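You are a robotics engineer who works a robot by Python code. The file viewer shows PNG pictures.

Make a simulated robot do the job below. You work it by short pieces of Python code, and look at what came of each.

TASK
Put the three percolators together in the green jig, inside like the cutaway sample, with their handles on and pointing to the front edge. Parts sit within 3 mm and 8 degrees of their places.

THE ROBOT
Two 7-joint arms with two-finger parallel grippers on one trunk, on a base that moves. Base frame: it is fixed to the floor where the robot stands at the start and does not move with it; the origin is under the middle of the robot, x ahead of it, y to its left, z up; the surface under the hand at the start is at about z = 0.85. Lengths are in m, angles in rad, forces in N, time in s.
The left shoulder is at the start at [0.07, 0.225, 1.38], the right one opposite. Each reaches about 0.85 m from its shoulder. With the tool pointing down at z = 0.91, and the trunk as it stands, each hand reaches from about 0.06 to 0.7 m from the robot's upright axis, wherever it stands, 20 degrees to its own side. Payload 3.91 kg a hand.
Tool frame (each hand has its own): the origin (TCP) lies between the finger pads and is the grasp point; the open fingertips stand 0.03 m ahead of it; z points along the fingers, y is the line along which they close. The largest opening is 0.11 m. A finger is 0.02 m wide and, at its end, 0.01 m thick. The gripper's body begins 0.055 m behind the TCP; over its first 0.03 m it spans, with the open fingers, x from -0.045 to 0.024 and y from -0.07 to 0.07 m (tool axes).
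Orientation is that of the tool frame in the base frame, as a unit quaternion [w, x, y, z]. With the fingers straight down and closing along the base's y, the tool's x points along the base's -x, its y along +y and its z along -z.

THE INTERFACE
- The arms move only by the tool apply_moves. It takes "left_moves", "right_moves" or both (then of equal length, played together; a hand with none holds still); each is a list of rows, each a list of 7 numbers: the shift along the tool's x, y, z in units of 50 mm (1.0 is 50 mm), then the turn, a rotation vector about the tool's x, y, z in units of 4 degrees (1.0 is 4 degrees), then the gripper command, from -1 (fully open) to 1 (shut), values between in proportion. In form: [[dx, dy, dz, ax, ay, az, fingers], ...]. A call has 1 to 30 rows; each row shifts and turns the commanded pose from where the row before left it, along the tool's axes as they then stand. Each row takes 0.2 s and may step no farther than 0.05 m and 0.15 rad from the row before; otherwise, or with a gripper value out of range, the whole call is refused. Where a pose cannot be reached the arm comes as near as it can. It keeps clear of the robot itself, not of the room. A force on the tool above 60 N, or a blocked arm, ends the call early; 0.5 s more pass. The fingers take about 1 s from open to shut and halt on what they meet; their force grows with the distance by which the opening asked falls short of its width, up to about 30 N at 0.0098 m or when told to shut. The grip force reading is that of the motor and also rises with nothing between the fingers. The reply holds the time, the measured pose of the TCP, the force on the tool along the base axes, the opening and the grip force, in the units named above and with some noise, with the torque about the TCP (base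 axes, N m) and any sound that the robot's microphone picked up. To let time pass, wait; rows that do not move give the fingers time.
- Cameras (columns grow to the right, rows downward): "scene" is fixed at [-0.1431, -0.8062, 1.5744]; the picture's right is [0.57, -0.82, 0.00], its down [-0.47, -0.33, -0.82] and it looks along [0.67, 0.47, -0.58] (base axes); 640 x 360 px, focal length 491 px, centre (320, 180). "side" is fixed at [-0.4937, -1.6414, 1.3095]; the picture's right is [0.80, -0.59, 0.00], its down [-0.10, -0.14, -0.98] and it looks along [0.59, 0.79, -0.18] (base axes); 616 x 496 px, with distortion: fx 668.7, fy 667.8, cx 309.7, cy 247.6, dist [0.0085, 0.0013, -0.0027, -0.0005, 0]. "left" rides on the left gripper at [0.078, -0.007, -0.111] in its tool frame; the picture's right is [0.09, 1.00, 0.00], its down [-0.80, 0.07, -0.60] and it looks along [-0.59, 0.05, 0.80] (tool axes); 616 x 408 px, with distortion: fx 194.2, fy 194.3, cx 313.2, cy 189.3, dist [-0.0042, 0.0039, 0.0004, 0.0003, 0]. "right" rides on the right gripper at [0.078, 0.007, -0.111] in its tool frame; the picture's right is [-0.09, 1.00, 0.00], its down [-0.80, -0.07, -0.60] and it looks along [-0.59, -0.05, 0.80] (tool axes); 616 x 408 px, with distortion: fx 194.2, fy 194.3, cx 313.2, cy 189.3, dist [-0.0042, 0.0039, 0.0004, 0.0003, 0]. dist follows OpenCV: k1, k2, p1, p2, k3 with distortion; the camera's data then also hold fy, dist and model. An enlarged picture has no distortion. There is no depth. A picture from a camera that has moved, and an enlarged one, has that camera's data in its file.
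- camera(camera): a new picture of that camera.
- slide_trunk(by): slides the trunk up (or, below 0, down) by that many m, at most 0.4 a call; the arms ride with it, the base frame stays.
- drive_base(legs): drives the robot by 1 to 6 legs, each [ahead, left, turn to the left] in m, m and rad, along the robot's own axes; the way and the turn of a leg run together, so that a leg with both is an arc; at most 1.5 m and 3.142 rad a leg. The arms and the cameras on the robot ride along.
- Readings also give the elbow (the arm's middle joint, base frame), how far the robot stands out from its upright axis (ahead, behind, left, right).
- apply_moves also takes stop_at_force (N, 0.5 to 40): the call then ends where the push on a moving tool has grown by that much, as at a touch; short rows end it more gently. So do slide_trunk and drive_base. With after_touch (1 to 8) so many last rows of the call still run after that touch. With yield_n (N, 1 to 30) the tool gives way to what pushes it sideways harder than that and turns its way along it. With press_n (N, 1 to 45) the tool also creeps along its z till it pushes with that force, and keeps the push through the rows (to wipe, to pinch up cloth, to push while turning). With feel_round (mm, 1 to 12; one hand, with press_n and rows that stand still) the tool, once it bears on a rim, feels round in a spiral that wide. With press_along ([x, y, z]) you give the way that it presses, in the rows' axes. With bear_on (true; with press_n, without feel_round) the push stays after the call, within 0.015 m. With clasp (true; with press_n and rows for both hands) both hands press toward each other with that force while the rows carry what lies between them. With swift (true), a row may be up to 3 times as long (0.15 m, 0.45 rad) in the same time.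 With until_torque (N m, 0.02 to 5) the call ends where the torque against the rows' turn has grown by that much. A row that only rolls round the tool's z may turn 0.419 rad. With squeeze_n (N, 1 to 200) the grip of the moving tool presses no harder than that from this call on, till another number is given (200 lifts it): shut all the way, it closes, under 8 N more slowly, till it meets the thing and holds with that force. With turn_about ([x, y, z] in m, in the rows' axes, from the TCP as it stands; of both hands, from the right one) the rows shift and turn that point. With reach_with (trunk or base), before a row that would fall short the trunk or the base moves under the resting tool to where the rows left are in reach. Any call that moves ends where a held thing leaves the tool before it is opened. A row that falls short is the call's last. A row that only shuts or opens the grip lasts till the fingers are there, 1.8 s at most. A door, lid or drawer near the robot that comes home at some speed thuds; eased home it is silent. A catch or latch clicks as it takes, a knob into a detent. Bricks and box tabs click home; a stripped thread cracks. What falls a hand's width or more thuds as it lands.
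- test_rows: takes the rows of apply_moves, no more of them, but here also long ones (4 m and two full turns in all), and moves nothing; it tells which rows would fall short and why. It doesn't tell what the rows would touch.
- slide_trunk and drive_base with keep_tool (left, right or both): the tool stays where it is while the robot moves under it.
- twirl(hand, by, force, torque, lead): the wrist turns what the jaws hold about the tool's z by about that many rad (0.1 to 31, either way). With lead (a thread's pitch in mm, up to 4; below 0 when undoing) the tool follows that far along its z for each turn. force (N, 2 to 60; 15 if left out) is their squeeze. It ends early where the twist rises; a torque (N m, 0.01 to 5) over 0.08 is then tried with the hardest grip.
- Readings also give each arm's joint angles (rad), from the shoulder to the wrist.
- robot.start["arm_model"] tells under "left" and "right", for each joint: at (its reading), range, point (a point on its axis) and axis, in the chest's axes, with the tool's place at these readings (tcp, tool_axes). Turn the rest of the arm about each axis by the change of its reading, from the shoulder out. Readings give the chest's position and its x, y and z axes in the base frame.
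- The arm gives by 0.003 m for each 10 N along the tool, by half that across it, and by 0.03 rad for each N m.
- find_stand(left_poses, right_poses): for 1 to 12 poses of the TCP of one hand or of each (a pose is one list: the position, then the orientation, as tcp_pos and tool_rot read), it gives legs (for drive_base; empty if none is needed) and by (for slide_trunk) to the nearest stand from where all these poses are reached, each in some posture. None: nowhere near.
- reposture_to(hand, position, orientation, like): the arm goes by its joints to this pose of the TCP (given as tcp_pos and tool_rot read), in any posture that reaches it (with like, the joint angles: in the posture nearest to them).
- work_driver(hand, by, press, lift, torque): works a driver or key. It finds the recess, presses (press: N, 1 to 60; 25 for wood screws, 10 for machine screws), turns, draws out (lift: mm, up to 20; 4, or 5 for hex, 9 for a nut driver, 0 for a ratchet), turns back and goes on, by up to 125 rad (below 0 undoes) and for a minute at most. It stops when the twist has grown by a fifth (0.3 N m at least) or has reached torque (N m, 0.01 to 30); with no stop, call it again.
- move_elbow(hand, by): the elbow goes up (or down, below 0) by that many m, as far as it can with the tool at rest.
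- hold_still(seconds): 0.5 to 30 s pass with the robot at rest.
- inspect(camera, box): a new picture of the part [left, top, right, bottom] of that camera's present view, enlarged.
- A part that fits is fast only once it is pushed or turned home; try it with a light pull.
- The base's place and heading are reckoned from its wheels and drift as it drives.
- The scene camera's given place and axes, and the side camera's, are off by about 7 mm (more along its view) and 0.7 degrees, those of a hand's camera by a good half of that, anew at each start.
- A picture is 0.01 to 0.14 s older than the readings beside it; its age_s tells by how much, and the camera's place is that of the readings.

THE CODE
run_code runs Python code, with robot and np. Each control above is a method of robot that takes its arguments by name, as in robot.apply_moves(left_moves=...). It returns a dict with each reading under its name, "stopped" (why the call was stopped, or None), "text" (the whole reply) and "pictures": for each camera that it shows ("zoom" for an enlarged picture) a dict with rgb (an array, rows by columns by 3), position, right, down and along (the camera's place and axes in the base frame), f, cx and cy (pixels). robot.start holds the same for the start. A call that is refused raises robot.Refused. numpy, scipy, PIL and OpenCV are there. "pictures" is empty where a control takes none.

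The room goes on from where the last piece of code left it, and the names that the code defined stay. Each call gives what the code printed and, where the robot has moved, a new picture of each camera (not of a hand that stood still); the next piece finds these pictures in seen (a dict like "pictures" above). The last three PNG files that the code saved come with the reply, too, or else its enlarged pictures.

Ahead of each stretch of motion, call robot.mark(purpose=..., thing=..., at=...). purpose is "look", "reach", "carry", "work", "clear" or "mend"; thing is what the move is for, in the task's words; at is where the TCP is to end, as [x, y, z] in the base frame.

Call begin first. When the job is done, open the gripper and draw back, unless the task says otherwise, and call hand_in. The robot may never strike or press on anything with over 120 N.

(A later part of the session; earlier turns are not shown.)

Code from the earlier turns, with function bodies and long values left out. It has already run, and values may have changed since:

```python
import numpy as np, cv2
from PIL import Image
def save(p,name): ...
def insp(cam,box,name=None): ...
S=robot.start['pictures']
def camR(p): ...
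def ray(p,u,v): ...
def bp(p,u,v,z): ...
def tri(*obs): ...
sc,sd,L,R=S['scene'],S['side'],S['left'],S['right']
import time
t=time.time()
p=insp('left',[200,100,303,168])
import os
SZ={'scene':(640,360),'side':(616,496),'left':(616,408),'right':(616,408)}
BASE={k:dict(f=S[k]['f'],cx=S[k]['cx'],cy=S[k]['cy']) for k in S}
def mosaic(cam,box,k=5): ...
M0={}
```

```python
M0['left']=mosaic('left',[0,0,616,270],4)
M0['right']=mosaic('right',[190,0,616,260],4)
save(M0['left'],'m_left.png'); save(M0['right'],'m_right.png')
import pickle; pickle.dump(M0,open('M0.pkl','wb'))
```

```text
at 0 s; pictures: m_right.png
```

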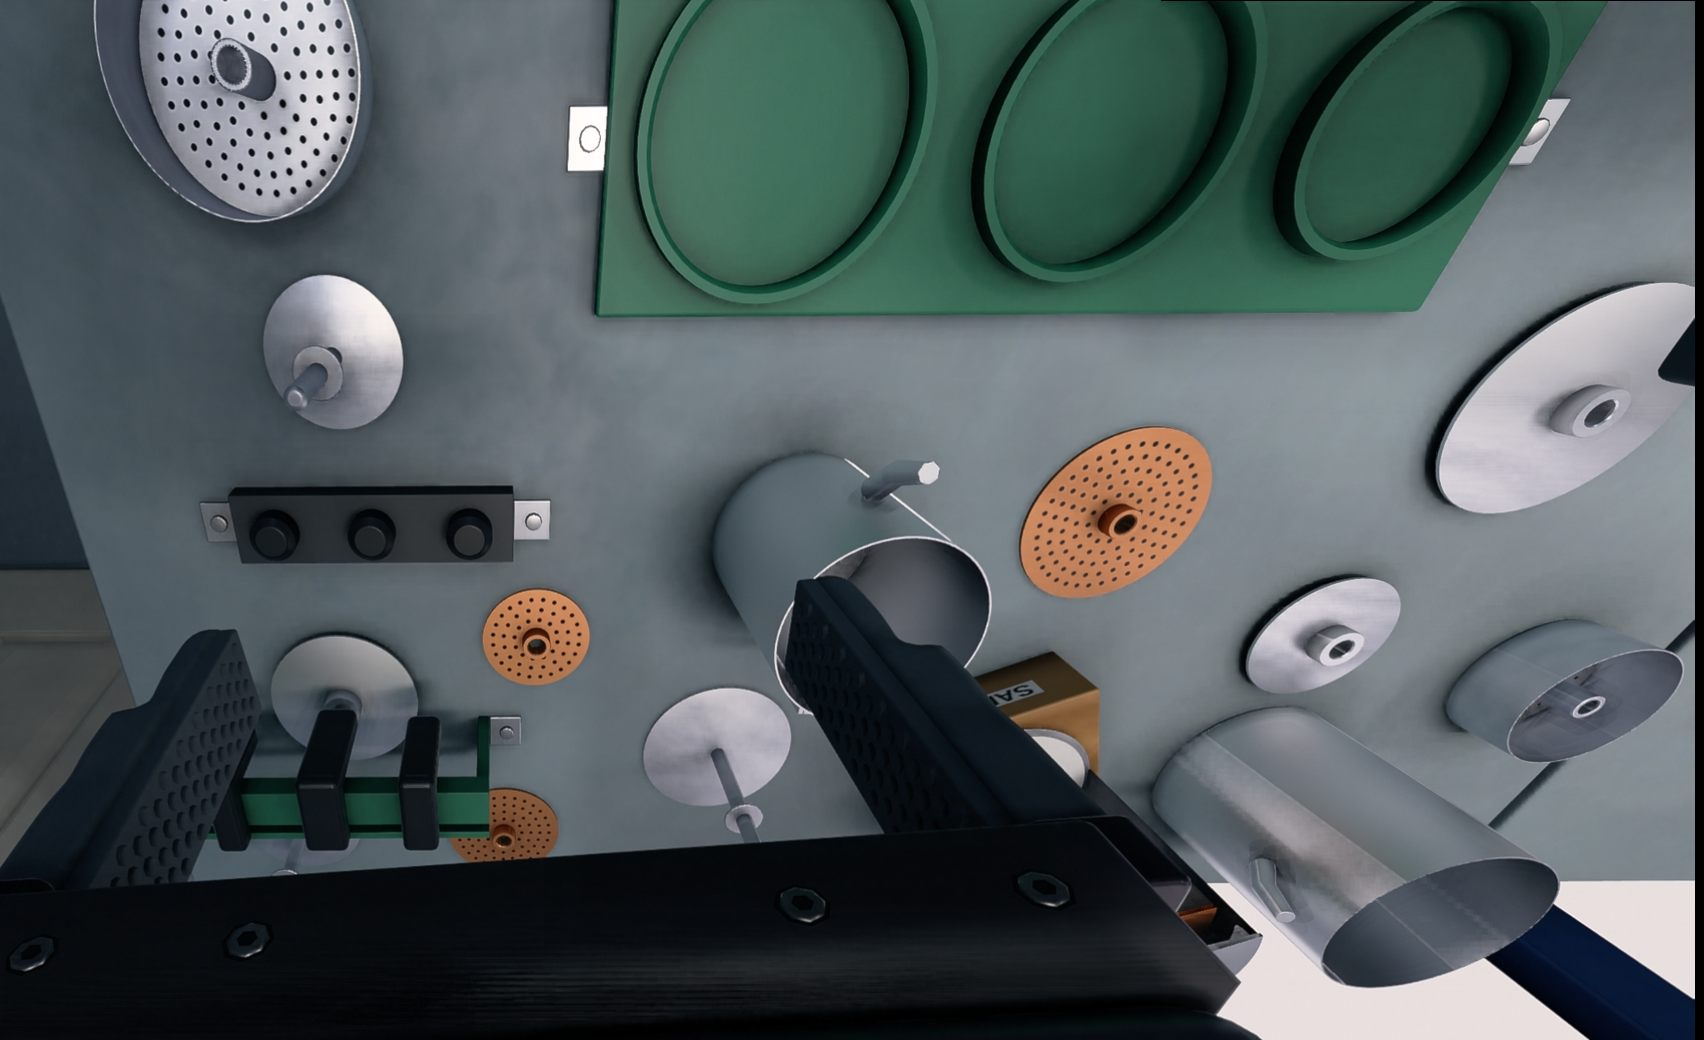

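View /workdir/runs/start0/m_scene.png

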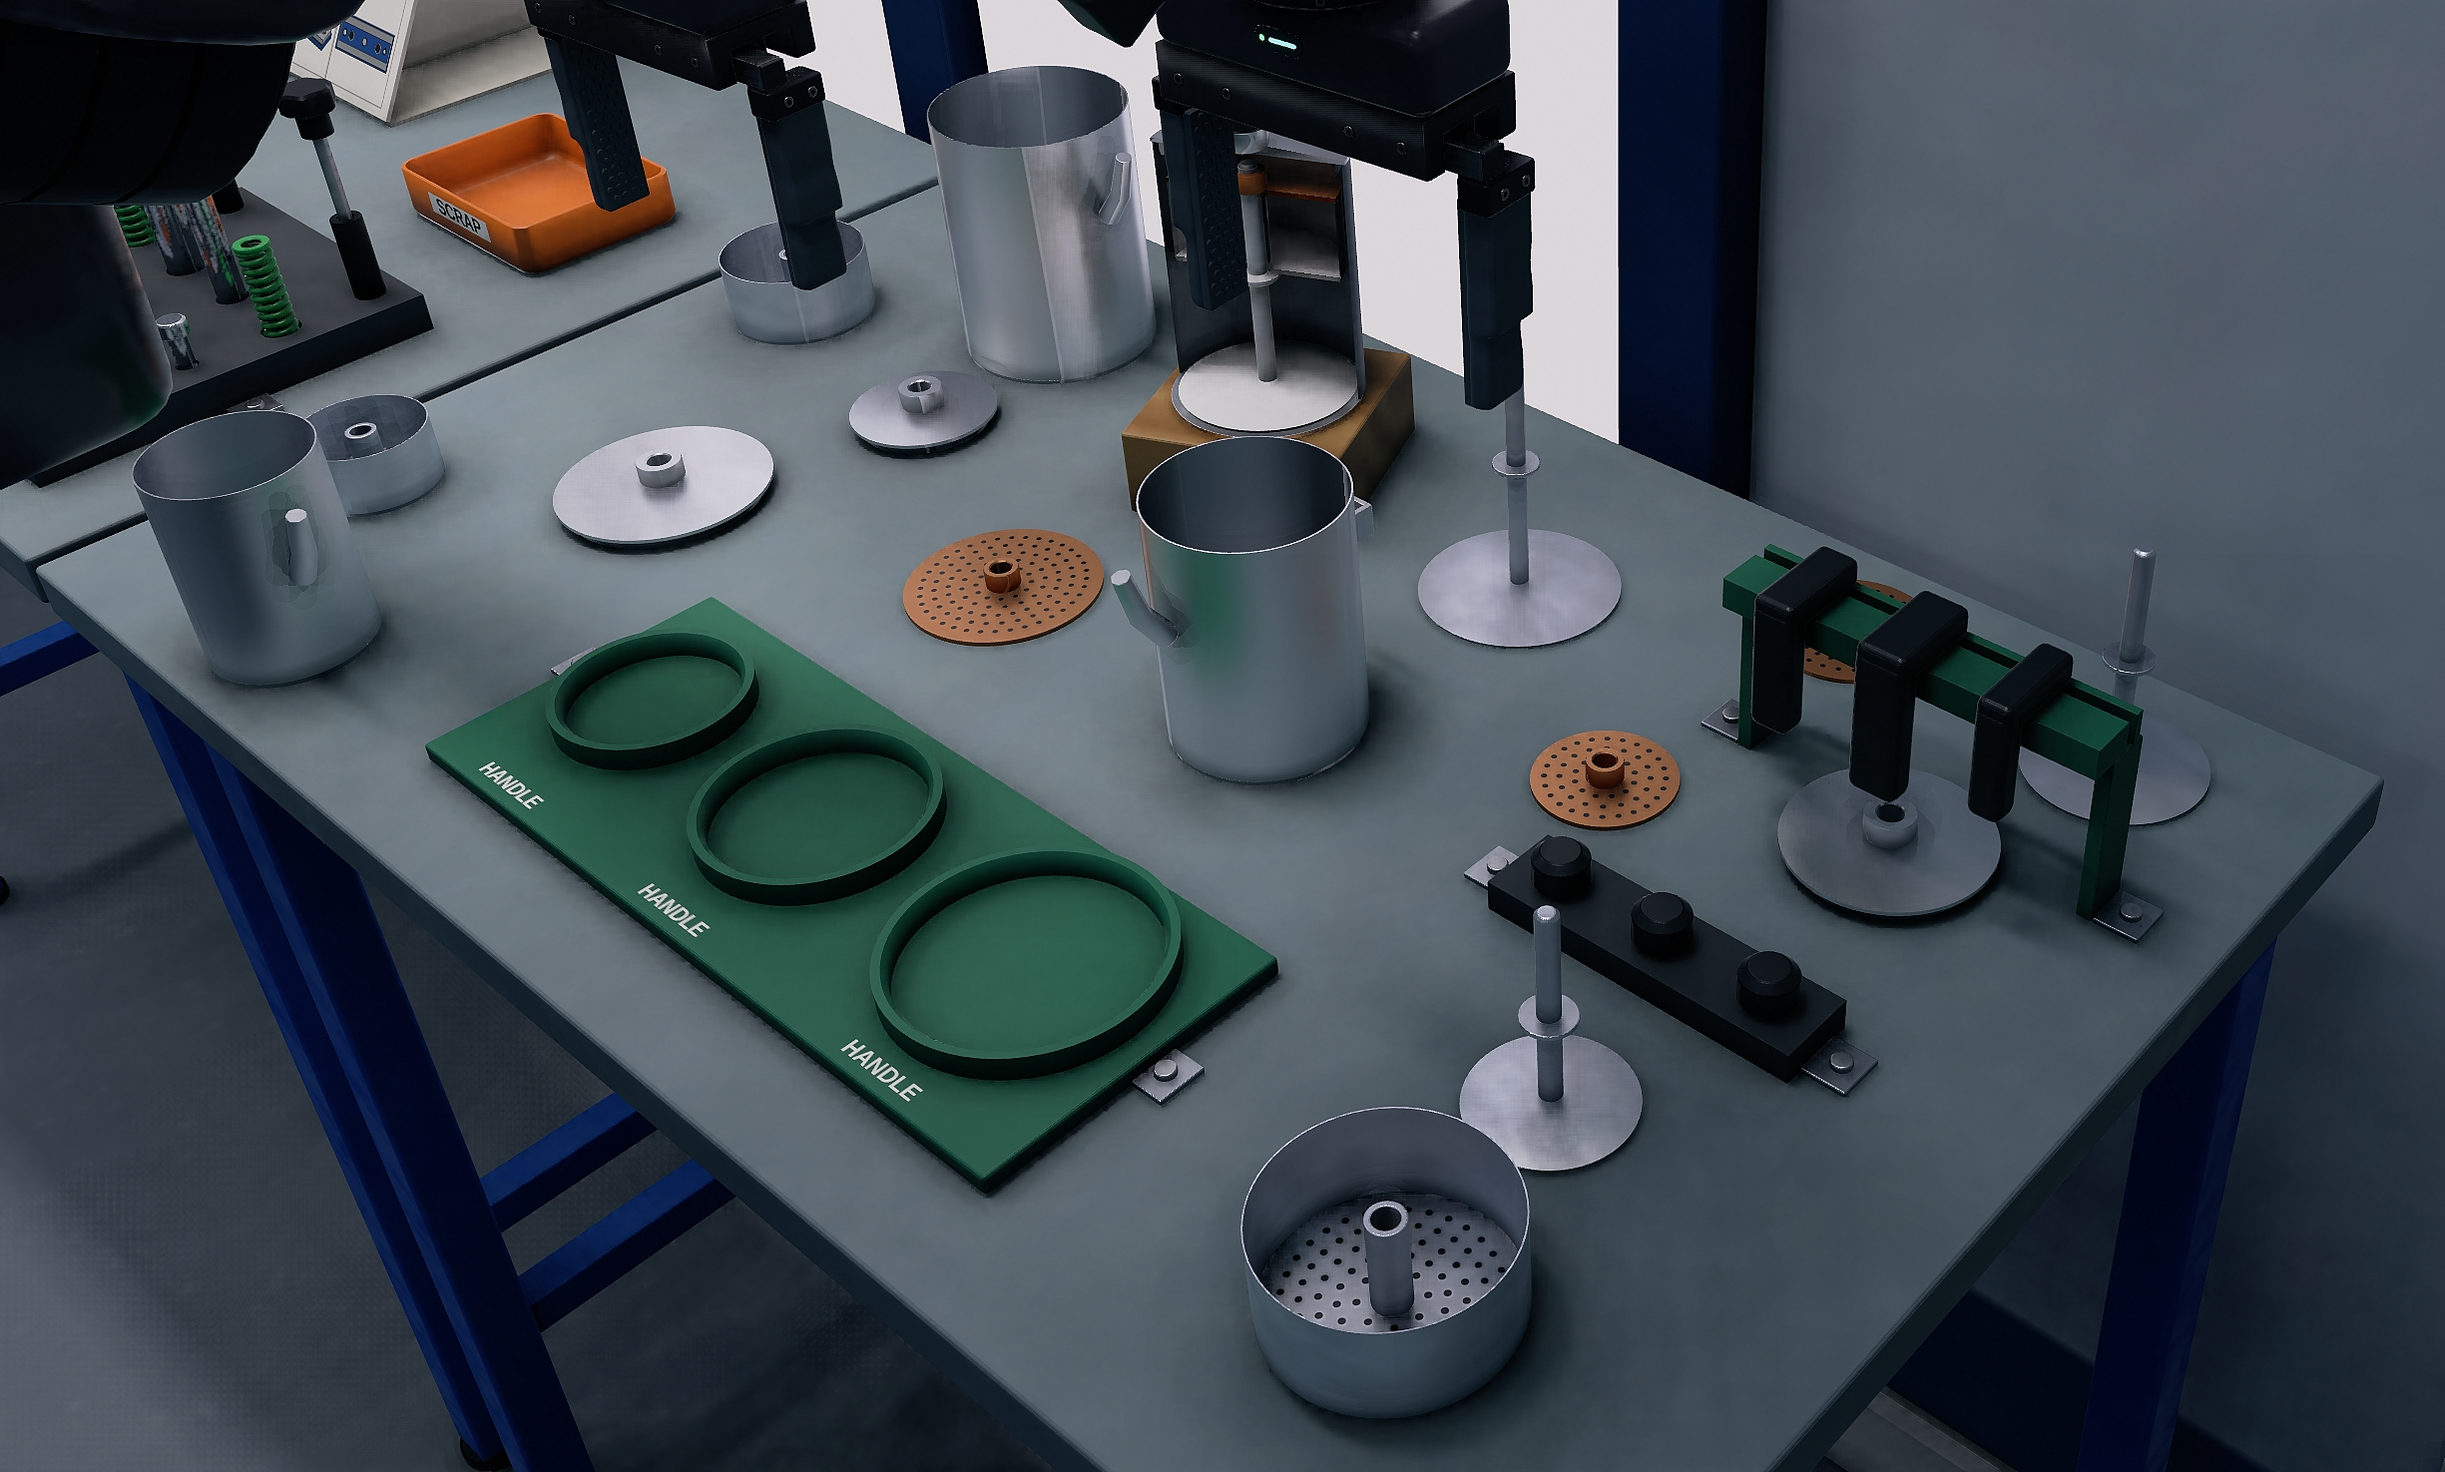

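View /workdir/runs/start0/m_left.png

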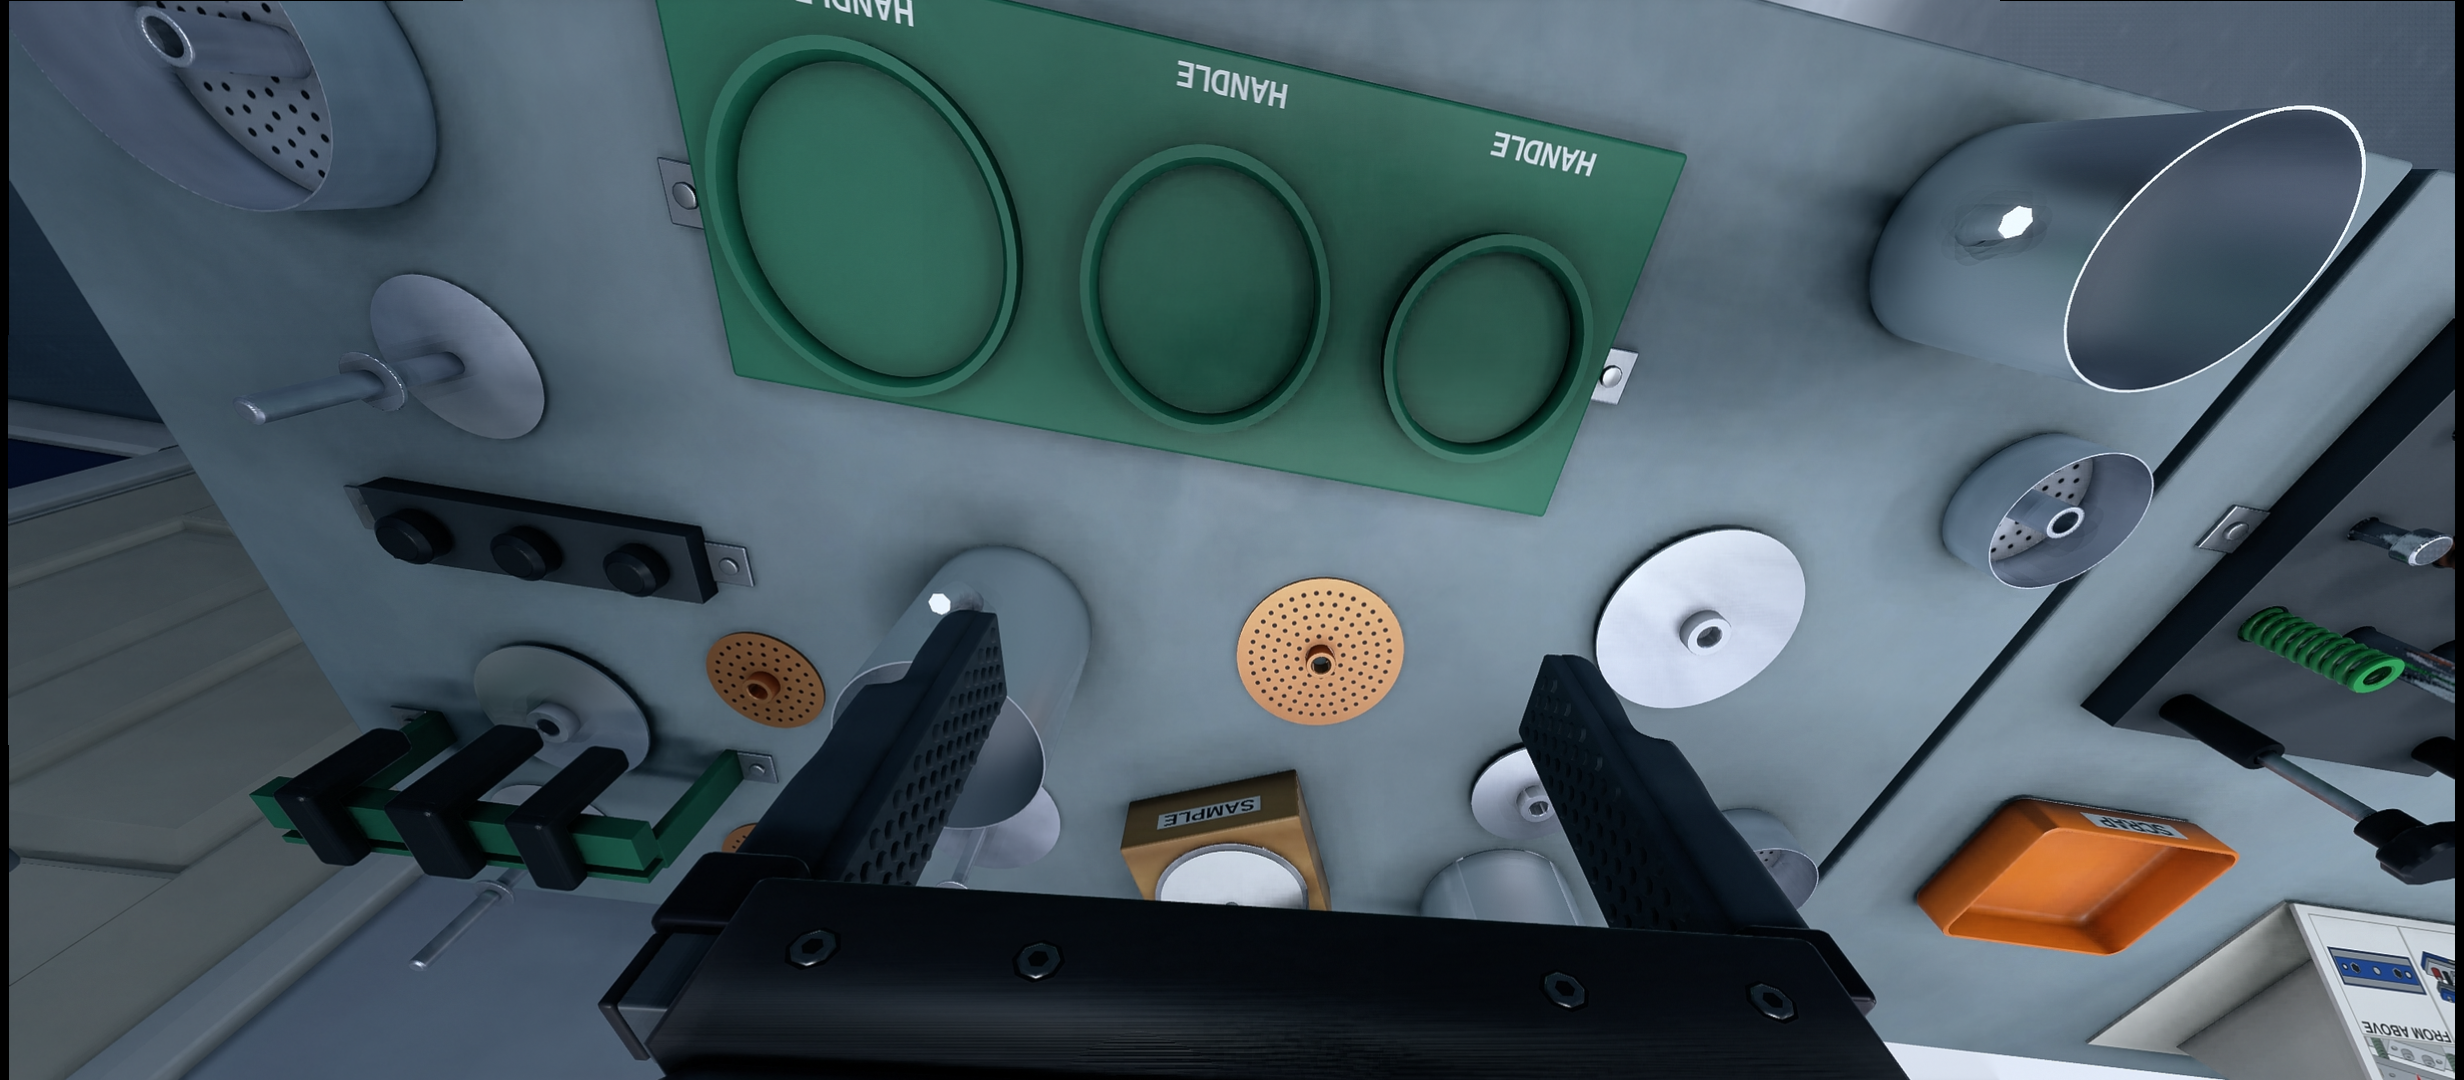

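```python
for i in range(4):
    r=robot.camera(camera='left'); p=r['pictures']['left']
    print(r['text'][:600] if i==0 else '', {k:r[k] for k in r if 'tcp' in k or 'rot' in k or k=='clock'},p['position'],p['along'])
print(open('now.json').read()[:1500])
```

```text
taken {} [ 0.2971 -0.0254  1.2663] [ 0.5919  0.0539 -0.8042]
 {} [ 0.2971 -0.0254  1.2663] [ 0.5919  0.0539 -0.8042]
 {} [ 0.2971 -0.0254  1.2663] [ 0.5919  0.0539 -0.8042]
 {} [ 0.2971 -0.0254  1.2663] [ 0.5919  0.0539 -0.8042]
{"scene": "pics/001_scene", "right": "pics/001_right", "left": "pics/001_left", "side": "pics/001_side"}
at 0 s; pictures: none, as the robot has not moved
```

```python
from scipy.spatial.transform import Rotation as Rot
from scipy.optimize import least_squares
def q2R(q): return Rot.from_quat([q[1],q[2],q[3],q[0]]).as_matrix()
def R2q(Rm):
    q=Rot.from_matrix(Rm).as_quat(); return np.array([q[3],q[0],q[1],q[2]])
def orth(Rm):
    U,_,Vt=np.linalg.svd(Rm); return U@Vt
st=robot.start
for h in ('left','right'):
    Rt=q2R(st[h+'_tool_rot']); p=S[h]
    print(h,st[h+'_tcp_pos'],st[h+'_tool_rot'],Rt.T@(p['position']-np.array(st[h+'_tcp_pos'])),camR(p)@Rt)
PTS={
'spreadL':dict(scene=(1003,570),side=(732,417),left=(1321,663),right=(1124,523)),
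'spreadS':dict(scene=(1608,763),side=(1154,526),left=(760,688),right=(536,644)),
'lidL':dict(scene=(660,461),side=(498,348),left=(1709,635),right=(1602,412)),
'lidS':dict(scene=(921,388),side=(725,339),left=(1538,807),right=(1342,648)),
'lidM':dict(scene=(1893,815),side=(1369,552),left=(547,728)),
'baskL':dict(scene=(1388,1221),side=(798,597),left=(166,36),right=(231,65)),
'baskS':dict(scene=(361,431),side=(284,311),left=(2065,522)),
'baskM':dict(side=(664,269),right=(1588,707)),
'stemS':dict(scene=(1549,914),side=(990,438),left=(249,411),right=(295,400)),
'stemM':dict(scene=(2148,553),side=(1619,351),left=(418,966)),
'spoutS':dict(scene=(296,516),side=(213,261),left=(2016,222)),
'spoutM':dict(scene=(1123,578),side=(779,296),left=(939,603),right=(929,473)),
'spoutL':dict(scene=(1125,157),side=(924,157),right=(1285,917)),
'scrJR':dict(scene=(1167,1071),left=(684,195),right=(589,139)),
'scrJL':dict(left=(1611,376),right=(1538,130)),
'scrKL':dict(scene=(1499,864),left=(729,566),right=(534,521)),
'scrKR':dict(scene=(1845,1063),side=(1238,654),right=(219,523)),
'scrRL':dict(scene=(1735,714),left=(757,769),right=(506,733)),
'scrRR':dict(scene=(2135,912),side=(1553,630)),
'jigFL':dict(scene=(428,748),side=(252,440),left=(1686,155)),
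'jigBL':dict(scene=(713,599),left=(1543,515),right=(1419,309)),
'jigBR':dict(scene=(1279,962),left=(736,373),right=(597,315)),
'jigFR':dict(scene=(987,1182),side=(533,613)),
'tabBR':dict(scene=(2387,781),side=(1858,618)),
'tabFL':dict(scene=(38,570),side=(22,368),left=(2411,162)),
}
def corr(p,c,cam):
    R0=orth(camR(p)); P=np.array(p['position'])+R0.T@c[:3]
    return P,Rot.from_rotvec(c[3:6]).as_matrix()@R0
def prj(p,PR,X):
    x=(np.atleast_2d(X)-PR[0])@PR[1].T
    return np.c_[p['f']*x[:,0]/x[:,2]+p['cx'],p['f']*x[:,1]/x[:,2]+p['cy']]
names=list(PTS); cams=['scene','side','left','right']
X0=np.array([tri(*[(M0[c],*uv) for c,uv in PTS[n].items()])[0] for n in names])
TOOL={h:(np.array(st[h+'_tcp_pos']),q2R(st[h+'_tool_rot'])) for h in ('left','right')}
GS={('left','left'):[(812,947),(1037,961),(1565,990),(1772,1001)],('right','right'):[(31,953),(247,940),(802,904),(1043,889)],
    ('scene','right'):[(1405,148),(1350,131),(1228,94),(1180,78)],('scene','left'):[(696,62),(659,49),(584,23),(541,7)]}
GT={('left','left'):[(996,614),(1005,696),(1546,656),(1520,733)],('right','right'):[(235,630),(258,712),(798,581),(784,663)]}
def res(v,verbose=False):
    C=v[:24].reshape(4,6); g=v[24:32]; X=v[32:].reshape(-1,3)
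    PR={c:corr(M0[c],C[i],c) for i,c in enumerate(cams)}
    out=[]
    for n,x in zip(names,X):
        e=[(prj(M0[c],PR[c],x)[0]-uv) for c,uv in PTS[n].items()]
        if verbose: print(n,x,np.round(e,1).tolist())
        out+= [a/1.0 for a in e]
    scr=np.array([[g[0],-g[1],g[3]],[g[0],-g[2],g[3]],[g[0],g[2],g[3]],[g[0],g[1],g[3]]])
    tip=np.array([[g[4],-g[6],g[7]],[g[5],-g[6],g[7]],[g[4],g[6],g[7]],[g[5],g[6],g[7]]])
    for G,pts,sg in ((GS,scr,2.),(GT,tip,3.)):
      for (c,h),uv in G.items():
        e=prj(M0[c],PR[c],TOOL[h][0]+pts@TOOL[h][1].T)-uv
        if verbose: print(c,h,np.round(e,1).tolist())
        out.append(e.ravel()/sg)
    for i,c in enumerate(cams):
        s=1 if i<2 else .55
        out.append(C[i,:3]/(np.array([.005,.005,.008])*s)); out.append(C[i,3:]/(0.008*s))
    out.append((g[4:]-[.009,-.009,.055,.03])/[.002,.002,.0005,.001]); out.append([(g[4]+g[5])/.0005])
    z=lambda n:X[names.index(n),2]
    for grp in (['jigFL','jigBL','jigBR','jigFR'],['tabBR','tabFL'],['scrJR','scrJL','scrKL','scrKR','scrRL','scrRR'],['lidL','lidM','lidS'],['spreadL','spreadS']):
        zz=np.array([z(n) for n in grp]); out.append((zz-zz.mean())/.0004)
    return np.concatenate([np.ravel(o) for o in out])
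v0=np.r_[np.zeros(24),[.024,.055,.03,-.065,.01,-.01,.055,.03],X0.ravel()]
sol=least_squares(res,v0,loss='soft_l1',x_scale=.001)
res(sol.x,True); print(sol.x[:24].reshape(4,6),sol.x[24:32],sol.cost)
```

```text
left [0.3754, -0.016, 1.1554] [-0.001, 0.001, 1.0, 0.001] [ 0.0785 -0.0093 -0.1108] [[ 0.0894  0.9959 -0.0002]
 [-0.8     0.0718 -0.5959]
 [-0.5934  0.0535  0.8031]]
right [0.4065, -0.3196, 1.1897] [0.0, -0.001, 1.0, 0.001] [ 0.0766  0.0065 -0.1123] [[-0.0893  0.996   0.0026]
 [-0.8015 -0.0703 -0.5938]
 [-0.5913 -0.0551  0.8045]]
spreadL [0.5229 0.031  0.8581] [[-0.2, -0.2], [-0.0, 0.7], [-0.5, 0.2], [0.3, -0.0]]
spreadS [ 0.57   -0.312   0.8581] [[-0.9, 0.3], [-0.2, 1.3], [-2.3, 1.7], [0.4, 0.9]]
lidL [0.4807 0.2464 0.8688] [[-0.5, 0.1], [-0.2, -0.5], [-0.3, 0.3], [-0.1, 0.1]]
lidS [0.6137 0.1882 0.8688] [[-0.0, -0.3], [-0.4, -0.3], [0.1, -0.1], [-0.5, -0.0]]
lidM [ 0.6013 -0.4435  0.869 ] [[0.6, -0.5], [-0.2, 0.3], [0.4, -1.1]]
baskL [ 0.2841 -0.4159  0.8922] [[0.3, 0.2], [0.1, -0.2], [-0.1, 0.1], [0.5, -0.3]]
baskS [0.4    0.3907 0.8783] [[0.3, 0.6], [-0.2, -0.4], [0.2, 0.2]]
baskM [0.6617 0.3467 0.8856] [[0.2, 0.0], [0.1, -0.1]]
stemS [ 0.3959 -0.4065  0.9479] [[0.4, 0.2], [0.1, -0.2], [-0.2, 0.3], [0.7, -0.5]]
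stemM [ 0.7139 -0.5     0.967 ] [[0.1, -1.0], [-0.2, 0.6], [-0.1, -0.4]]
spoutS [0.2852 0.2284 0.9475] [[1.0, 0.4], [0.7, 0.0], [0.7, -0.2]]
spoutM [ 0.4449 -0.1457  0.9686] [[0.1, -0.1], [-0.5, -0.7], [0.5, -0.1], [-0.9, 0.0]]
spoutL [0.7201 0.1137 0.9883] [[0.1, 0.8], [1.8, -0.5], [0.7, -0.3]]
scrJR [ 0.3191 -0.2724  0.8515] [[1.2, -0.3], [0.2, -0.2], [0.3, -0.5]]
scrJL [0.3566 0.1513 0.8516] [[0.5, -0.5], [-0.3, 0.3]]
scrKL [ 0.492  -0.3081  0.8516] [[-0.1, 0.8], [-0.1, 0.3], [0.4, 0.2]]
scrKR [ 0.4758 -0.4927  0.8513] [[-0.0, 0.1], [-0.2, -0.6], [-0.2, 0.3]]
scrRL [ 0.6407 -0.3369  0.8515] [[-0.0, 0.6], [-0.5, 1.8], [0.7, -0.3]]
scrRR [ 0.6222 -0.551   0.8515] [[-0.0, 0.0], [0.1, -0.0]]
jigFL [0.272  0.1509 0.8548] [[-0.5, -1.1], [-0.1, 0.7], [-0.5, -0.0]]
jigBL [0.4251 0.1377 0.8547] [[-0.2, -0.6], [0.1, -0.2], [-0.4, -0.1]]
jigBR [ 0.3889 -0.2705  0.8547] [[-0.1, -0.3], [0.1, 0.1], [-0.4, -0.2]]
jigFR [ 0.236  -0.2574  0.8549] [[-0.2, -0.0], [0.3, 0.3]]
tabBR [ 0.7757 -0.6072  0.8451] [[-0.1, 0.2], [0.1, -0.5]]
tabFL [0.2496 0.4627 0.8453] [[-0.4, -0.1], [-0.0, 0.3], [-0.2, 0.1]]
left left [[0.2, -0.4], [0.3, -1.4], [-1.0, 0.2], [-0.4, 1.3]]
right right [[-0.2, 0.4], [-1.6, -0.2], [-1.0, 0.5], [0.3, 0.1]]
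scene right [[-2.6, 0.2], [-0.2, 0.9], [-0.8, -0.3], [-1.0, 0.7]]
scene left [[1.9, 0.2], [2.4, 0.3], [-8.5, -4.1], [0.5, -0.1]]
left left [[0.7, 0.2], [2.1, -0.8], [1.1, 0.3], [0.4, -0.7]]
right right [[1.2, 0.0], [4.0, -2.9], [1.6, -0.6], [3.0, 3.2]]
[[ 0.0011  0.0009 -0.0034 -0.0008  0.0019 -0.0047]
 [-0.0027  0.0021  0.0098  0.004  -0.007   0.0066]
 [ 0.0002 -0.0043 -0.0009  0.0058  0.0117 -0.0019]
 [-0.0033 -0.0007  0.0025  0.0022  0.0047 -0.0059]] [ 0.0221  0.0459  0.0252 -0.0622  0.0094 -0.0094  0.0551  0.0296] 34.518551207276175
at 0 s; pictures: none, as the robot has not moved
```

```python
CC={c:sol.x[:24].reshape(4,6)[i].copy() for i,c in enumerate(cams)}
PX={n:x for n,x in zip(names,sol.x[32:].reshape(-1,3))}
from scipy.ndimage import map_coordinates, gaussian_filter
def PRof(p): return corr(p,CC[p['cam']],p['cam']) if 'PR' not in p else p['PR']
def P2(p,X): return prj(p,PRof(p),X)
def ray2(p,uv):
    uv=np.atleast_2d(uv).astype(float); P,Rm=PRof(p)
    d=np.c_[(uv[:,0]-p['cx'])/p['f'],(uv[:,1]-p['cy'])/p['f'],np.ones(len(uv))]@Rm
    return P,d/np.linalg.norm(d,axis=1)[:,None]
def BP(p,uv,z):
    P,d=ray2(p,uv); X=P+d*((z-P[2])/d[:,2])[:,None]; return X if len(X)>1 else X[0]
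def TRI(*obs):
    A=np.zeros((3,3));b=np.zeros(3);L_=[]
    for p,uv in obs:
        P,d=ray2(p,uv);d=d[0];M=np.eye(3)-np.outer(d,d);A+=M;b+=M@P;L_.append((P,d))
    X=np.linalg.solve(A,b)
    return X,np.round([1000*np.linalg.norm(np.cross(X-P,d)) for P,d in L_],1)
def circ(c,n=180,a0=0,a1=2*np.pi):
    a=np.linspace(a0,a1,n,endpoint=False); return np.c_[c[0]+c[3]*np.cos(a),c[1]+c[3]*np.sin(a),np.full(n,c[2])]
def cres(p,c,uv,PR=None):
    PR=PR or PRof(p); P,Rm=PR
    uv=np.atleast_2d(uv).astype(float)
    def F(uv):
        d=np.c_[(uv[:,0]-p['cx'])/p['f'],(uv[:,1]-p['cy'])/p['f'],np.ones(len(uv))]@Rm
        X=P+d*((c[2]-P[2])/d[:,2])[:,None]; return np.hypot(X[:,0]-c[0],X[:,1]-c[1])-c[3]
    f0=F(uv); g=np.hypot(F(uv+[.5,0])-F(uv-[.5,0]),F(uv+[0,.5])-F(uv-[0,.5]))
    return f0/np.maximum(g,1e-7)
def fitpts(obs,c0,fix=()):
    free=[i for i in range(4) if i not in fix]; c0=np.array(c0,float)
    def f(v):
        c=c0.copy(); c[free]=v; return np.concatenate([cres(p,c,uv) for p,uv in obs])
    s=least_squares(f,c0[free],loss='soft_l1',x_scale=.001); c=c0.copy(); c[free]=s.x
    return c,np.sqrt(np.mean(s.fun**2))
ms,md,ml,mr=M0['scene'],M0['side'],M0['left'],M0['right']
C0={}
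def F(n,c0,*obs,fix=()):
    c,e=fitpts(obs,c0,fix); C0[n]=c; print(n,c,'D=%.1f'%(c[3]*2000),'rms %.1f'%e)
F('potM',[.51,-.16,.98,.048],(ms,[(1140,505),(1357,487),(1255,437),(1240,554)]),(md,[(811,268),(987,268),(900,254),(900,284)]),(mr,[(990,602),(912,537),(776,655)]),(ml,[(1044,765),(975,828)]))
F('potS',[.29,.29,.96,.04],(ms,[(133,472),(317,438),(255,411),(195,500)]),(md,[(112,232),(249,231),(180,221),(180,242)]),(ml,[(2065,325),(2364,160),(2303,106),(2127,391)]))
F('potL',[.72,.19,1.0,.056],(ms,[(930,113),(1131,99),(1045,66),(1020,147)]),(md,[(782,130),(862,118),(862,141)]),(mr,[(1559,884),(1323,960),(1375,987),(1495,857)]))
F('baskL',[.284,-.416,.895,.048],(ms,[(1244,1230),(1532,1215),(1398,1109),(1380,1336)]),(md,[(685,594),(914,591),(798,563),(800,625)]),(mr,[(95,20),(255,222),(361,80)]),(ml,[(331,130),(270,211)]))
F('baskS',[.4,.39,.88,.032],(ms,[(430,420),(378,395),(350,458)]),(md,[(339,305),(284,296),(284,314)]),(ml,[(1989,550),(2153,487),(2120,453),(2030,588)]))
F('baskM',[.66,.347,.888,.04],(ms,[(721,264),(867,243),(780,283)]),(md,[(602,264),(726,264),(664,255),(664,274)]),(mr,[(1507,741),(1683,670),(1645,650),(1545,762)]))
F('stemS',[.396,-.4065,.848,.034],(ms,[(1463,1104),(1646,1102),(1555,1172)]),(md,[(912,647),(1067,646),(990,668)]),(mr,[(263,345),(403,360),(326,275),(341,429)]),(ml,[(371,312),(547,388),(413,274),(503,439)]))
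F('stemL',[.67,-.19,.848,.05],(ms,[(1421,592),(1624,587),(1522,648)]),(md,[(1068,473),(1251,473),(1160,496)]),(mr,[(643,757),(791,739),(728,688),(704,806)]))
F('stemM',[.714,-.5,.848,.042],(ms,[(2215,775),(2140,826)]),(md,[(1700,585),(1612,608)]),fix=(0,1))
F('spreadL',[.523,.031,.848,.046],(ms,[(905,598),(1106,575),(1025,530),(990,643)]),(md,[(647,435),(732,455)]),(ml,[(1237,655),(1404,647),(1323,577),(1316,724)]),(mr,[(1020,548),(1213,476),(1163,427),(1075,598)]))
F('spreadS',[.57,-.312,.848,.03],(ms,[(1533,781),(1684,779),(1608,731),(1608,828)]),(md,[(1221,545)]),(ml,[(706,665),(826,695),(748,632),(785,727)]),(mr,[(483,637),(590,636),(537,589),(536,685)]))
F('spreadM',[.73,-.36,.848,.038],(md,[(1365,513),(1437,535),(1437,494)]),(mr,[(558,828),(508,789),(452,840)]),(ms,[(1850,681),(1872,580)]))
F('lidL',[.48,.246,.858,.056],(ms,[(554,502),(775,467),(695,427),(635,542)]),(md,[(407,371),(590,370)]),(ml,[(1596,640),(1805,595),(1733,529),(1665,708)]),(mr,[(1436,468),(1485,513)]))
F('lidS',[.614,.188,.858,.04],(ms,[(851,417),(1000,403),(915,447)]),(md,[(661,360)]),(mr,[(1246,660),(1401,608),(1360,578),(1285,693)]),(ml,[(1472,797)]))
F('lidM',[.601,-.4435,.858,.048],(ms,[(1781,835),(2005,850),(1895,916)]),(md,[(1269,578),(1469,578)]),(mr,[(271,690),(417,702),(337,635)]),(ml,[(473,682),(530,645),(649,738)]))
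F('ringL_o',[.32,-.2,.867,.064],(ms,[(872,975),(1184,935),(1050,847),(1005,1061)]),(ml,[(704,170),(1018,265),(820,35),(908,395)]),(mr,[(638,150),(753,303),(938,80)]),(md,[(503,535),(754,531)]))
F('ringM_o',[.335,-.045,.867,.056],(ms,[(688,826),(944,782),(838,729),(792,893)]),(ml,[(1081,283),(1329,292),(1202,143),(1208,432)]),(mr,[(985,185),(1062,282)]),(md,[(413,468),(619,466)]))
F('ringS_o',[.35,.08,.867,.048],(ms,[(547,712),(757,672),(680,633),(625,753)]),(ml,[(1385,368),(1593,328),(1505,233),(1470,462)]),(mr,[(1293,205),(1345,262)]),(md,[(344,420),(511,420)]))
def overlay(p,circles=(),pts=(),lines=(),box=None,name='ov.png',k=1,gain=1.0,gamma=1.0):
    im=p['rgb']
    if gain!=1 or gamma!=1: im=(np.clip((im/255.*gain),0,1)**gamma*255).astype(np.uint8)
    l,t=0,0
    if box is not None:
        l,t,r,b=[int(a) for a in box]; l=max(l,0);t=max(t,0); im=im[t:b,l:r]
    im=cv2.resize(np.ascontiguousarray(im),None,fx=k,fy=k,interpolation=cv2.INTER_CUBIC)
    tf=lambda uv:(np.round(((uv-[l,t]+.5)*k-.5)*16)).astype(np.int32)
    for c in circles:
        for q in tf(P2(p,circ(c,60))): cv2.circle(im,tuple(int(a) for a in q),12,(255,0,0),-1,cv2.LINE_AA,4)
    for X in pts:
        q=tf(P2(p,X))[0]; cv2.circle(im,tuple(int(a) for a in q),32,(255,255,0),-1,cv2.LINE_AA,4)
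    for X in lines: cv2.polylines(im,[tf(P2(p,np.array(X)))],False,(0,255,255),1,cv2.LINE_AA,4)
    if name: Image.fromarray(im).save(name)
    return im
overlay(ms,C0.values(),name='ov.png');
```

```text
potM [ 0.5166 -0.1546  0.9768  0.0478] D=95.5 rms 0.8
potS [0.2909 0.2917 0.9559 0.0399] D=79.8 rms 0.6
potL [0.7278 0.1937 0.9961 0.0555] D=111.0 rms 0.9
baskL [ 0.2843 -0.4161  0.8943  0.0505] D=101.1 rms 0.9
baskS [0.3997 0.3883 0.8825 0.0345] D=69.0 rms 1.0
baskM [0.6606 0.3446 0.8892 0.0422] D=84.5 rms 0.8
stemS [ 0.3958 -0.407   0.8481  0.0363] D=72.6 rms 0.8
stemL [ 0.6731 -0.1882  0.8472  0.0522] D=104.5 rms 0.3
stemM [ 0.714  -0.5     0.848   0.0448] D=89.6 rms 0.4
spreadL [0.5236 0.0316 0.8477 0.0508] D=101.6 rms 0.6
spreadS [ 0.571  -0.3118  0.8481  0.0349] D=69.8 rms 0.6
spreadM [ 0.7398 -0.3475  0.8467  0.0426] D=85.1 rms 2.4
lidL [0.4818 0.2474 0.8538 0.0575] D=115.0 rms 0.7
lidS [0.615  0.1892 0.854  0.0415] D=82.9 rms 0.7
lidM [ 0.6016 -0.4439  0.8546  0.0495] D=99.0 rms 0.8
ringL_o [ 0.3266 -0.1901  0.8679  0.0632] D=126.4 rms 0.9
ringM_o [ 0.3392 -0.045   0.8666  0.0552] D=110.4 rms 1.7
ringS_o [0.3512 0.0851 0.8667 0.0473] D=94.6 rms 1.4
at 0 s; pictures: none, as the robot has not moved
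```

```python
def show(p,name,gamma=.6,k=1,box=None):
    im=p['rgb']
    if box is not None: im=im[box[1]:box[3],box[0]:box[2]]
    im=((im/255.)**gamma*255).astype(np.uint8)
    if k!=1: im=cv2.resize(im,None,fx=k,fy=k,interpolation=cv2.INTER_CUBIC)
    Image.fromarray(im).save(name)
a=insp('side',[280,200,325,240]); 
b=insp('scene',[340,165,440,255]); c=insp('side',[345,255,420,325])
show(a,'z1.png',.55,1.5);show(b,'z2.png',.5,1.5);show(c,'z3.png',.5,1.5)
for p in (a,b,c): print(p['f'],p['cx'],p['cy'],p['rgb'].shape)
```

```text
8367.8 397.7 595.8 (500, 616, 3)
1962.8 40.0 60.0 (360, 640, 3)
4763.7 -210.8 -52.7 (500, 616, 3)
at 0 s; pictures: z1.png, z2.png, z3.png
```

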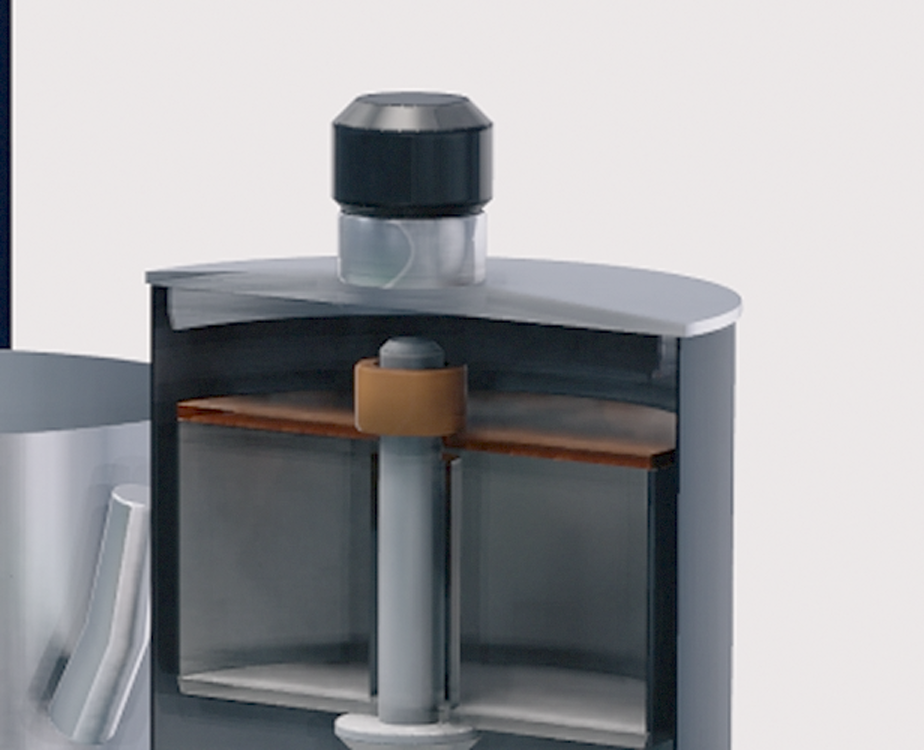

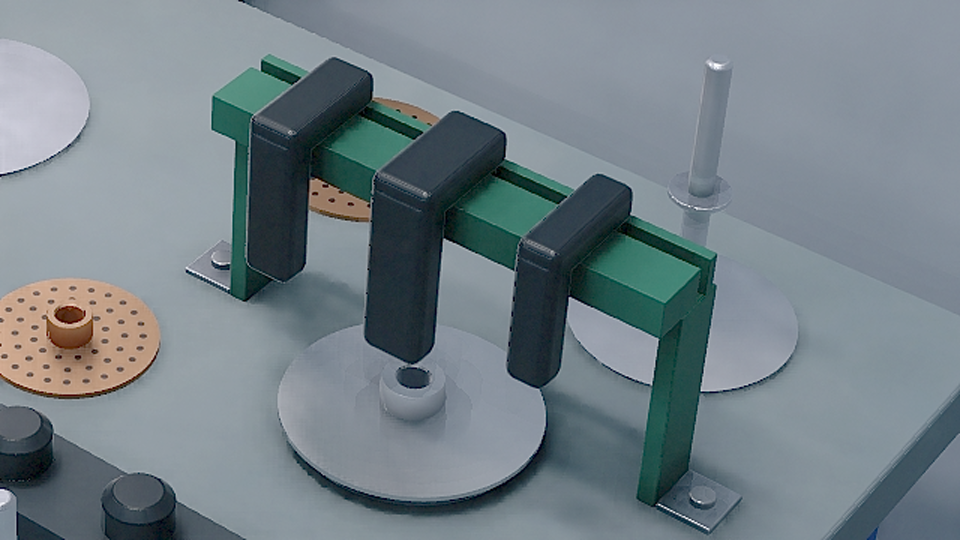

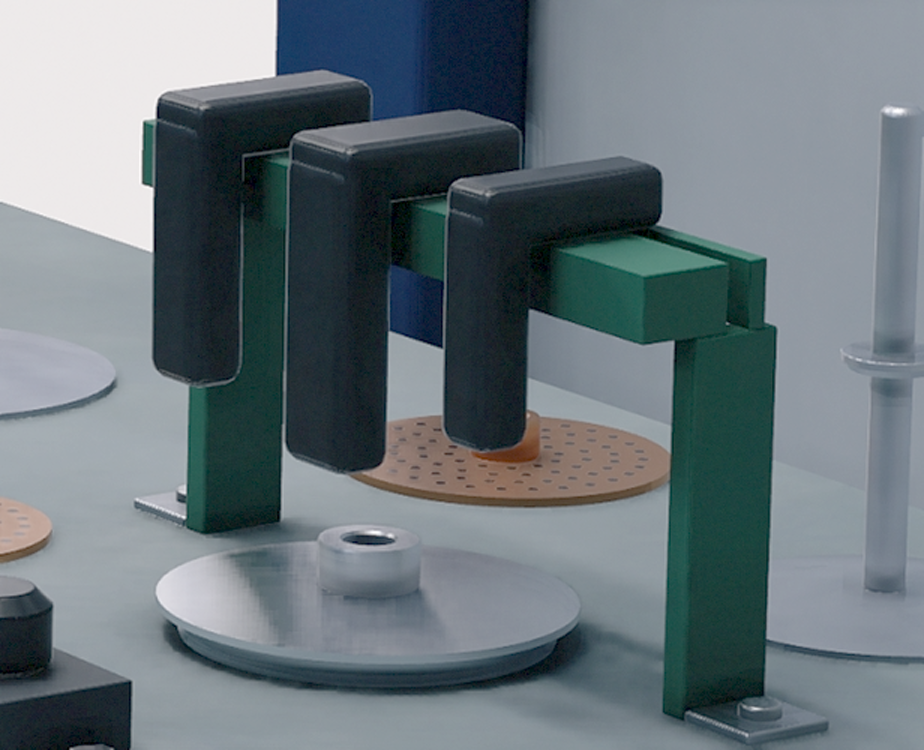

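```python
b['cam']='scene'; c['cam']='side'; a['cam']='side'
TH=np.arctan2(*(PX['jigBL']-PX['jigBR'])[:2]); print(np.degrees(TH), np.degrees(np.arctan2(*(PX['jigFL']-PX['jigFR'])[:2])),np.degrees(np.arctan2(*(PX['scrRL']-PX['scrRR'])[:2])))
TH=-np.radians(5.04)
RT=Rot.from_euler('z',TH).as_matrix()
T=lambda X:RT.T@X
f=lambda uv:(np.array(uv)+.5)/1.5-.5
for n,u1,u2 in [('beam top front R',(667,303),(643,278)),('slot front R',(700,268),(728,263)),('rail back R',(717,254),(766,258)),('rail front R',(711,261),(750,261)),('beam bot front R',(663,336),(643,343)),('beam top front L',(212,95),(143,121)),
  ('hM top FR',(291,134),(199,103)),('hL top FR',(422,196),(352,149)),('hS top FR',(553,255),(488,193)),('hM top BR',(371,75),(366,82)),('hL top BR',(503,133),(516,125)),('hS top BR',(629,188),(657,168)),
  ('hM bot',(285,281),(198,386)),('hL bot',(415,364),(348,472)),('hS bot',(541,388),(485,451)),('post R front',(655,505),(683,718))]:
    X,e=TRI((b,f(u1)),(c,f(u2))); print(n,X,T(X),e)
for n,u in [('k1',[(1564,853),(1069,523),(631,573),(469,538)]),('k2',[(1666,908),(1130,548),(518,556),(370,539)]),('k3',[(1773,968),(1193,574),(400,539),(272,540)])]:
    X,e=TRI(*zip((ms,md,ml,mr),u)); print(n,X,T(X),e); PX[n]=X
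print('strip top',TRI((ms,(1792,1059)),(md,(1188,629))),TRI((ms,(1850,1002)),(md,(1257,618))))
print('stemL top',TRI((md,(1162,231)),(mr,(743,819))))
for n,u in [('colS',[(ms,(1551,1016)),(md,(989,550)),(mr,(317,372))]),('colM',[(ms,(2133,659)),(md,(1614,465))]),('colL',[(ms,(1519,463)),(md,(1160,345)),(mr,(743,818))])]: print(n,TRI(*u))
a1=insp('side',[285,250,315,275]); a2=insp('scene',[255,155,295,180]); a3=insp('right',[375,160,410,185])
ims=[((x['rgb']/255.)**.6*255).astype(np.uint8) for x in (a1,a2,a3)]
for i,x in enumerate(ims): Image.fromarray(x).save('z%d.png'%(i+1))
a1['cam']='side';a2['cam']='scene';a3['cam']='right'
```

```text
5.077162250501311 5.049522296385399 4.932516869022388
beam top front R [ 0.5958 -0.5368  0.9504] [ 0.6406 -0.4824  0.9504] [0.8 0.8]
slot front R [ 0.6199 -0.5381  0.9505] [ 0.6648 -0.4816  0.9505] [0.2 0.2]
rail back R [ 0.6301 -0.5397  0.9505] [ 0.6751 -0.4822  0.9505] [0.2 0.2]
rail front R [ 0.6253 -0.5396  0.9505] [ 0.6703 -0.4826  0.9505] [0.3 0.3]
beam bot front R [ 0.5964 -0.5369  0.9356] [ 0.6412 -0.4824  0.9356] [0.8 0.8]
beam top front L [ 0.6133 -0.3465  0.95  ] [ 0.6413 -0.2913  0.95  ] [0.1 0.1]
hM top FR [ 0.5901 -0.3936  0.9653] [ 0.6224 -0.3403  0.9653] [0.2 0.2]
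hL top FR [ 0.5875 -0.4486  0.9638] [ 0.6247 -0.3953  0.9638] [0.8 0.8]
hS top FR [ 0.582  -0.5007  0.9642] [ 0.6237 -0.4476  0.9642] [0.1 0.1]
hM top BR [ 0.6377 -0.3989  0.9656] [ 0.6702 -0.3413  0.9656] [0. 0.]
hL top BR [ 0.6332 -0.4551  0.9654] [ 0.6707 -0.3977  0.9654] [0.1 0.1]
hS top BR [ 0.6292 -0.5056  0.9649] [ 0.6712 -0.4484  0.9649] [0.1 0.1]
hM bot [ 0.5927 -0.3926  0.8966] [ 0.6249 -0.339   0.8966] [0.3 0.3]
hL bot [ 0.5876 -0.4507  0.8887] [ 0.6249 -0.3974  0.8887] [0.1 0.1]
hS bot [ 0.5828 -0.5015  0.9054] [ 0.6246 -0.4484  0.9054] [0.3 0.3]
post R front [ 0.6113 -0.5378  0.8476] [ 0.6562 -0.482   0.8476] [0.5 0.5]
k1 [ 0.4887 -0.345   0.8786] [ 0.5171 -0.3007  0.8786] [1.  1.2 2.  0.7]
k2 [ 0.4839 -0.4001  0.879 ] [ 0.5172 -0.3561  0.879 ] [1.3 1.  2.2 0.6]
k3 [ 0.4787 -0.455   0.8797] [ 0.5168 -0.4112  0.8797] [1.1 0.7 1.6 0.1]
strip top (array([ 0.4562, -0.4796,  0.8631]), array([0.3, 0.3])) (array([ 0.4963, -0.4823,  0.8624]), array([0.2, 0.2]))
stemL top (array([ 0.6329, -0.2153,  0.9872]), array([15.9, 15.9]))
colS (array([ 0.3952, -0.4069,  0.8948]), array([0.7, 0.5, 0.4]))
colM (array([ 0.7129, -0.5007,  0.9093]), array([0.1, 0.1]))
colL (array([ 0.6724, -0.1883,  0.9223]), array([0.5, 0.4, 0.2]))
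at 0 s; pictures: z1.png, z2.png, z3.png
```

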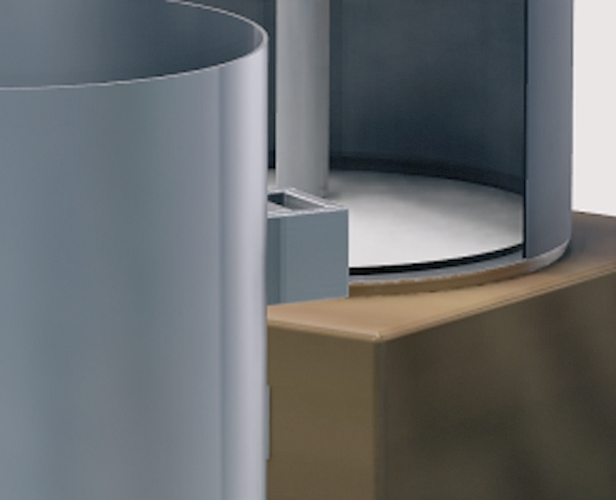

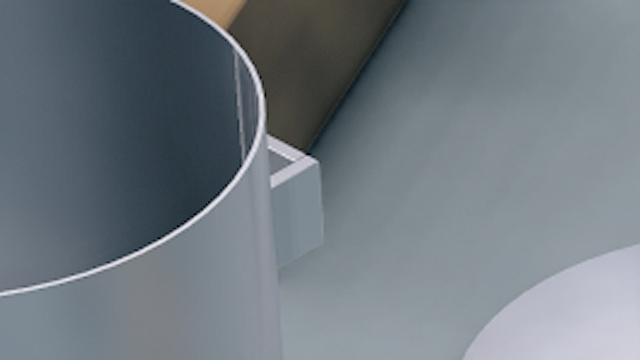

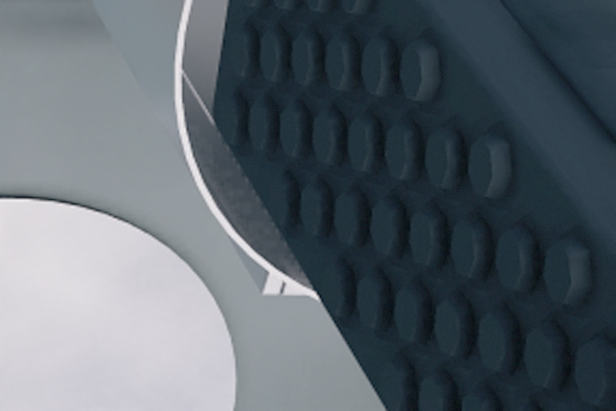

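```python
X,e=TRI((a1,(348,208)),(a2,(319,161)),(a3,(262,294))); print('sock top',X,e,T(X-np.r_[C0['potM'][:2],C0['potM'][2]]))
X,e=TRI((a1,(348,297)),(a2,(323,245))); print('sock bot',X,e,T(X-np.r_[C0['potM'][:2],C0['potM'][2]]))
a=insp('side',[0,0,616,496]); a['cam']='side'
def BPy(p,uv,y):
    P,d=ray2(p,uv); return P+d[0]*(y-P[1])/d[0,1]
for n,uv,y in [('chest front bot',(130,168),-.15),('chest back bot',(58,172),-.15),('chest back top',(50,50),-.15),('col',(45,100),-.06),('col2',(60,320),-.08)]: print(n,BPy(a,uv,y))
show(a,'z1.png',.5,1.6)
g=insp('side',[220,80,340,200]); g['cam']='side'; show(g,'z2.png',.5,1.5)
g2=insp('scene',[190,0,330,100]); g2['cam']='scene'; show(g2,'z3.png',.5,1.5)
```

```text
sock top [ 0.5805 -0.1724  0.9418] [0.2 0.3 0.1] [ 0.0652 -0.0121 -0.035 ]
sock bot [ 0.5795 -0.1733  0.9261] [0.1 0.1] [ 0.0644 -0.0131 -0.0507]
chest front bot [ 0.1055 -0.15    1.2102]
chest back bot [-0.0562 -0.15    1.2064]
chest back top [-0.0578 -0.15    1.4595]
col [-0.0488 -0.06    1.3604]
col2 [-0.0511 -0.08    0.8587]
at 0 s; pictures: z1.png, z2.png, z3.png
```

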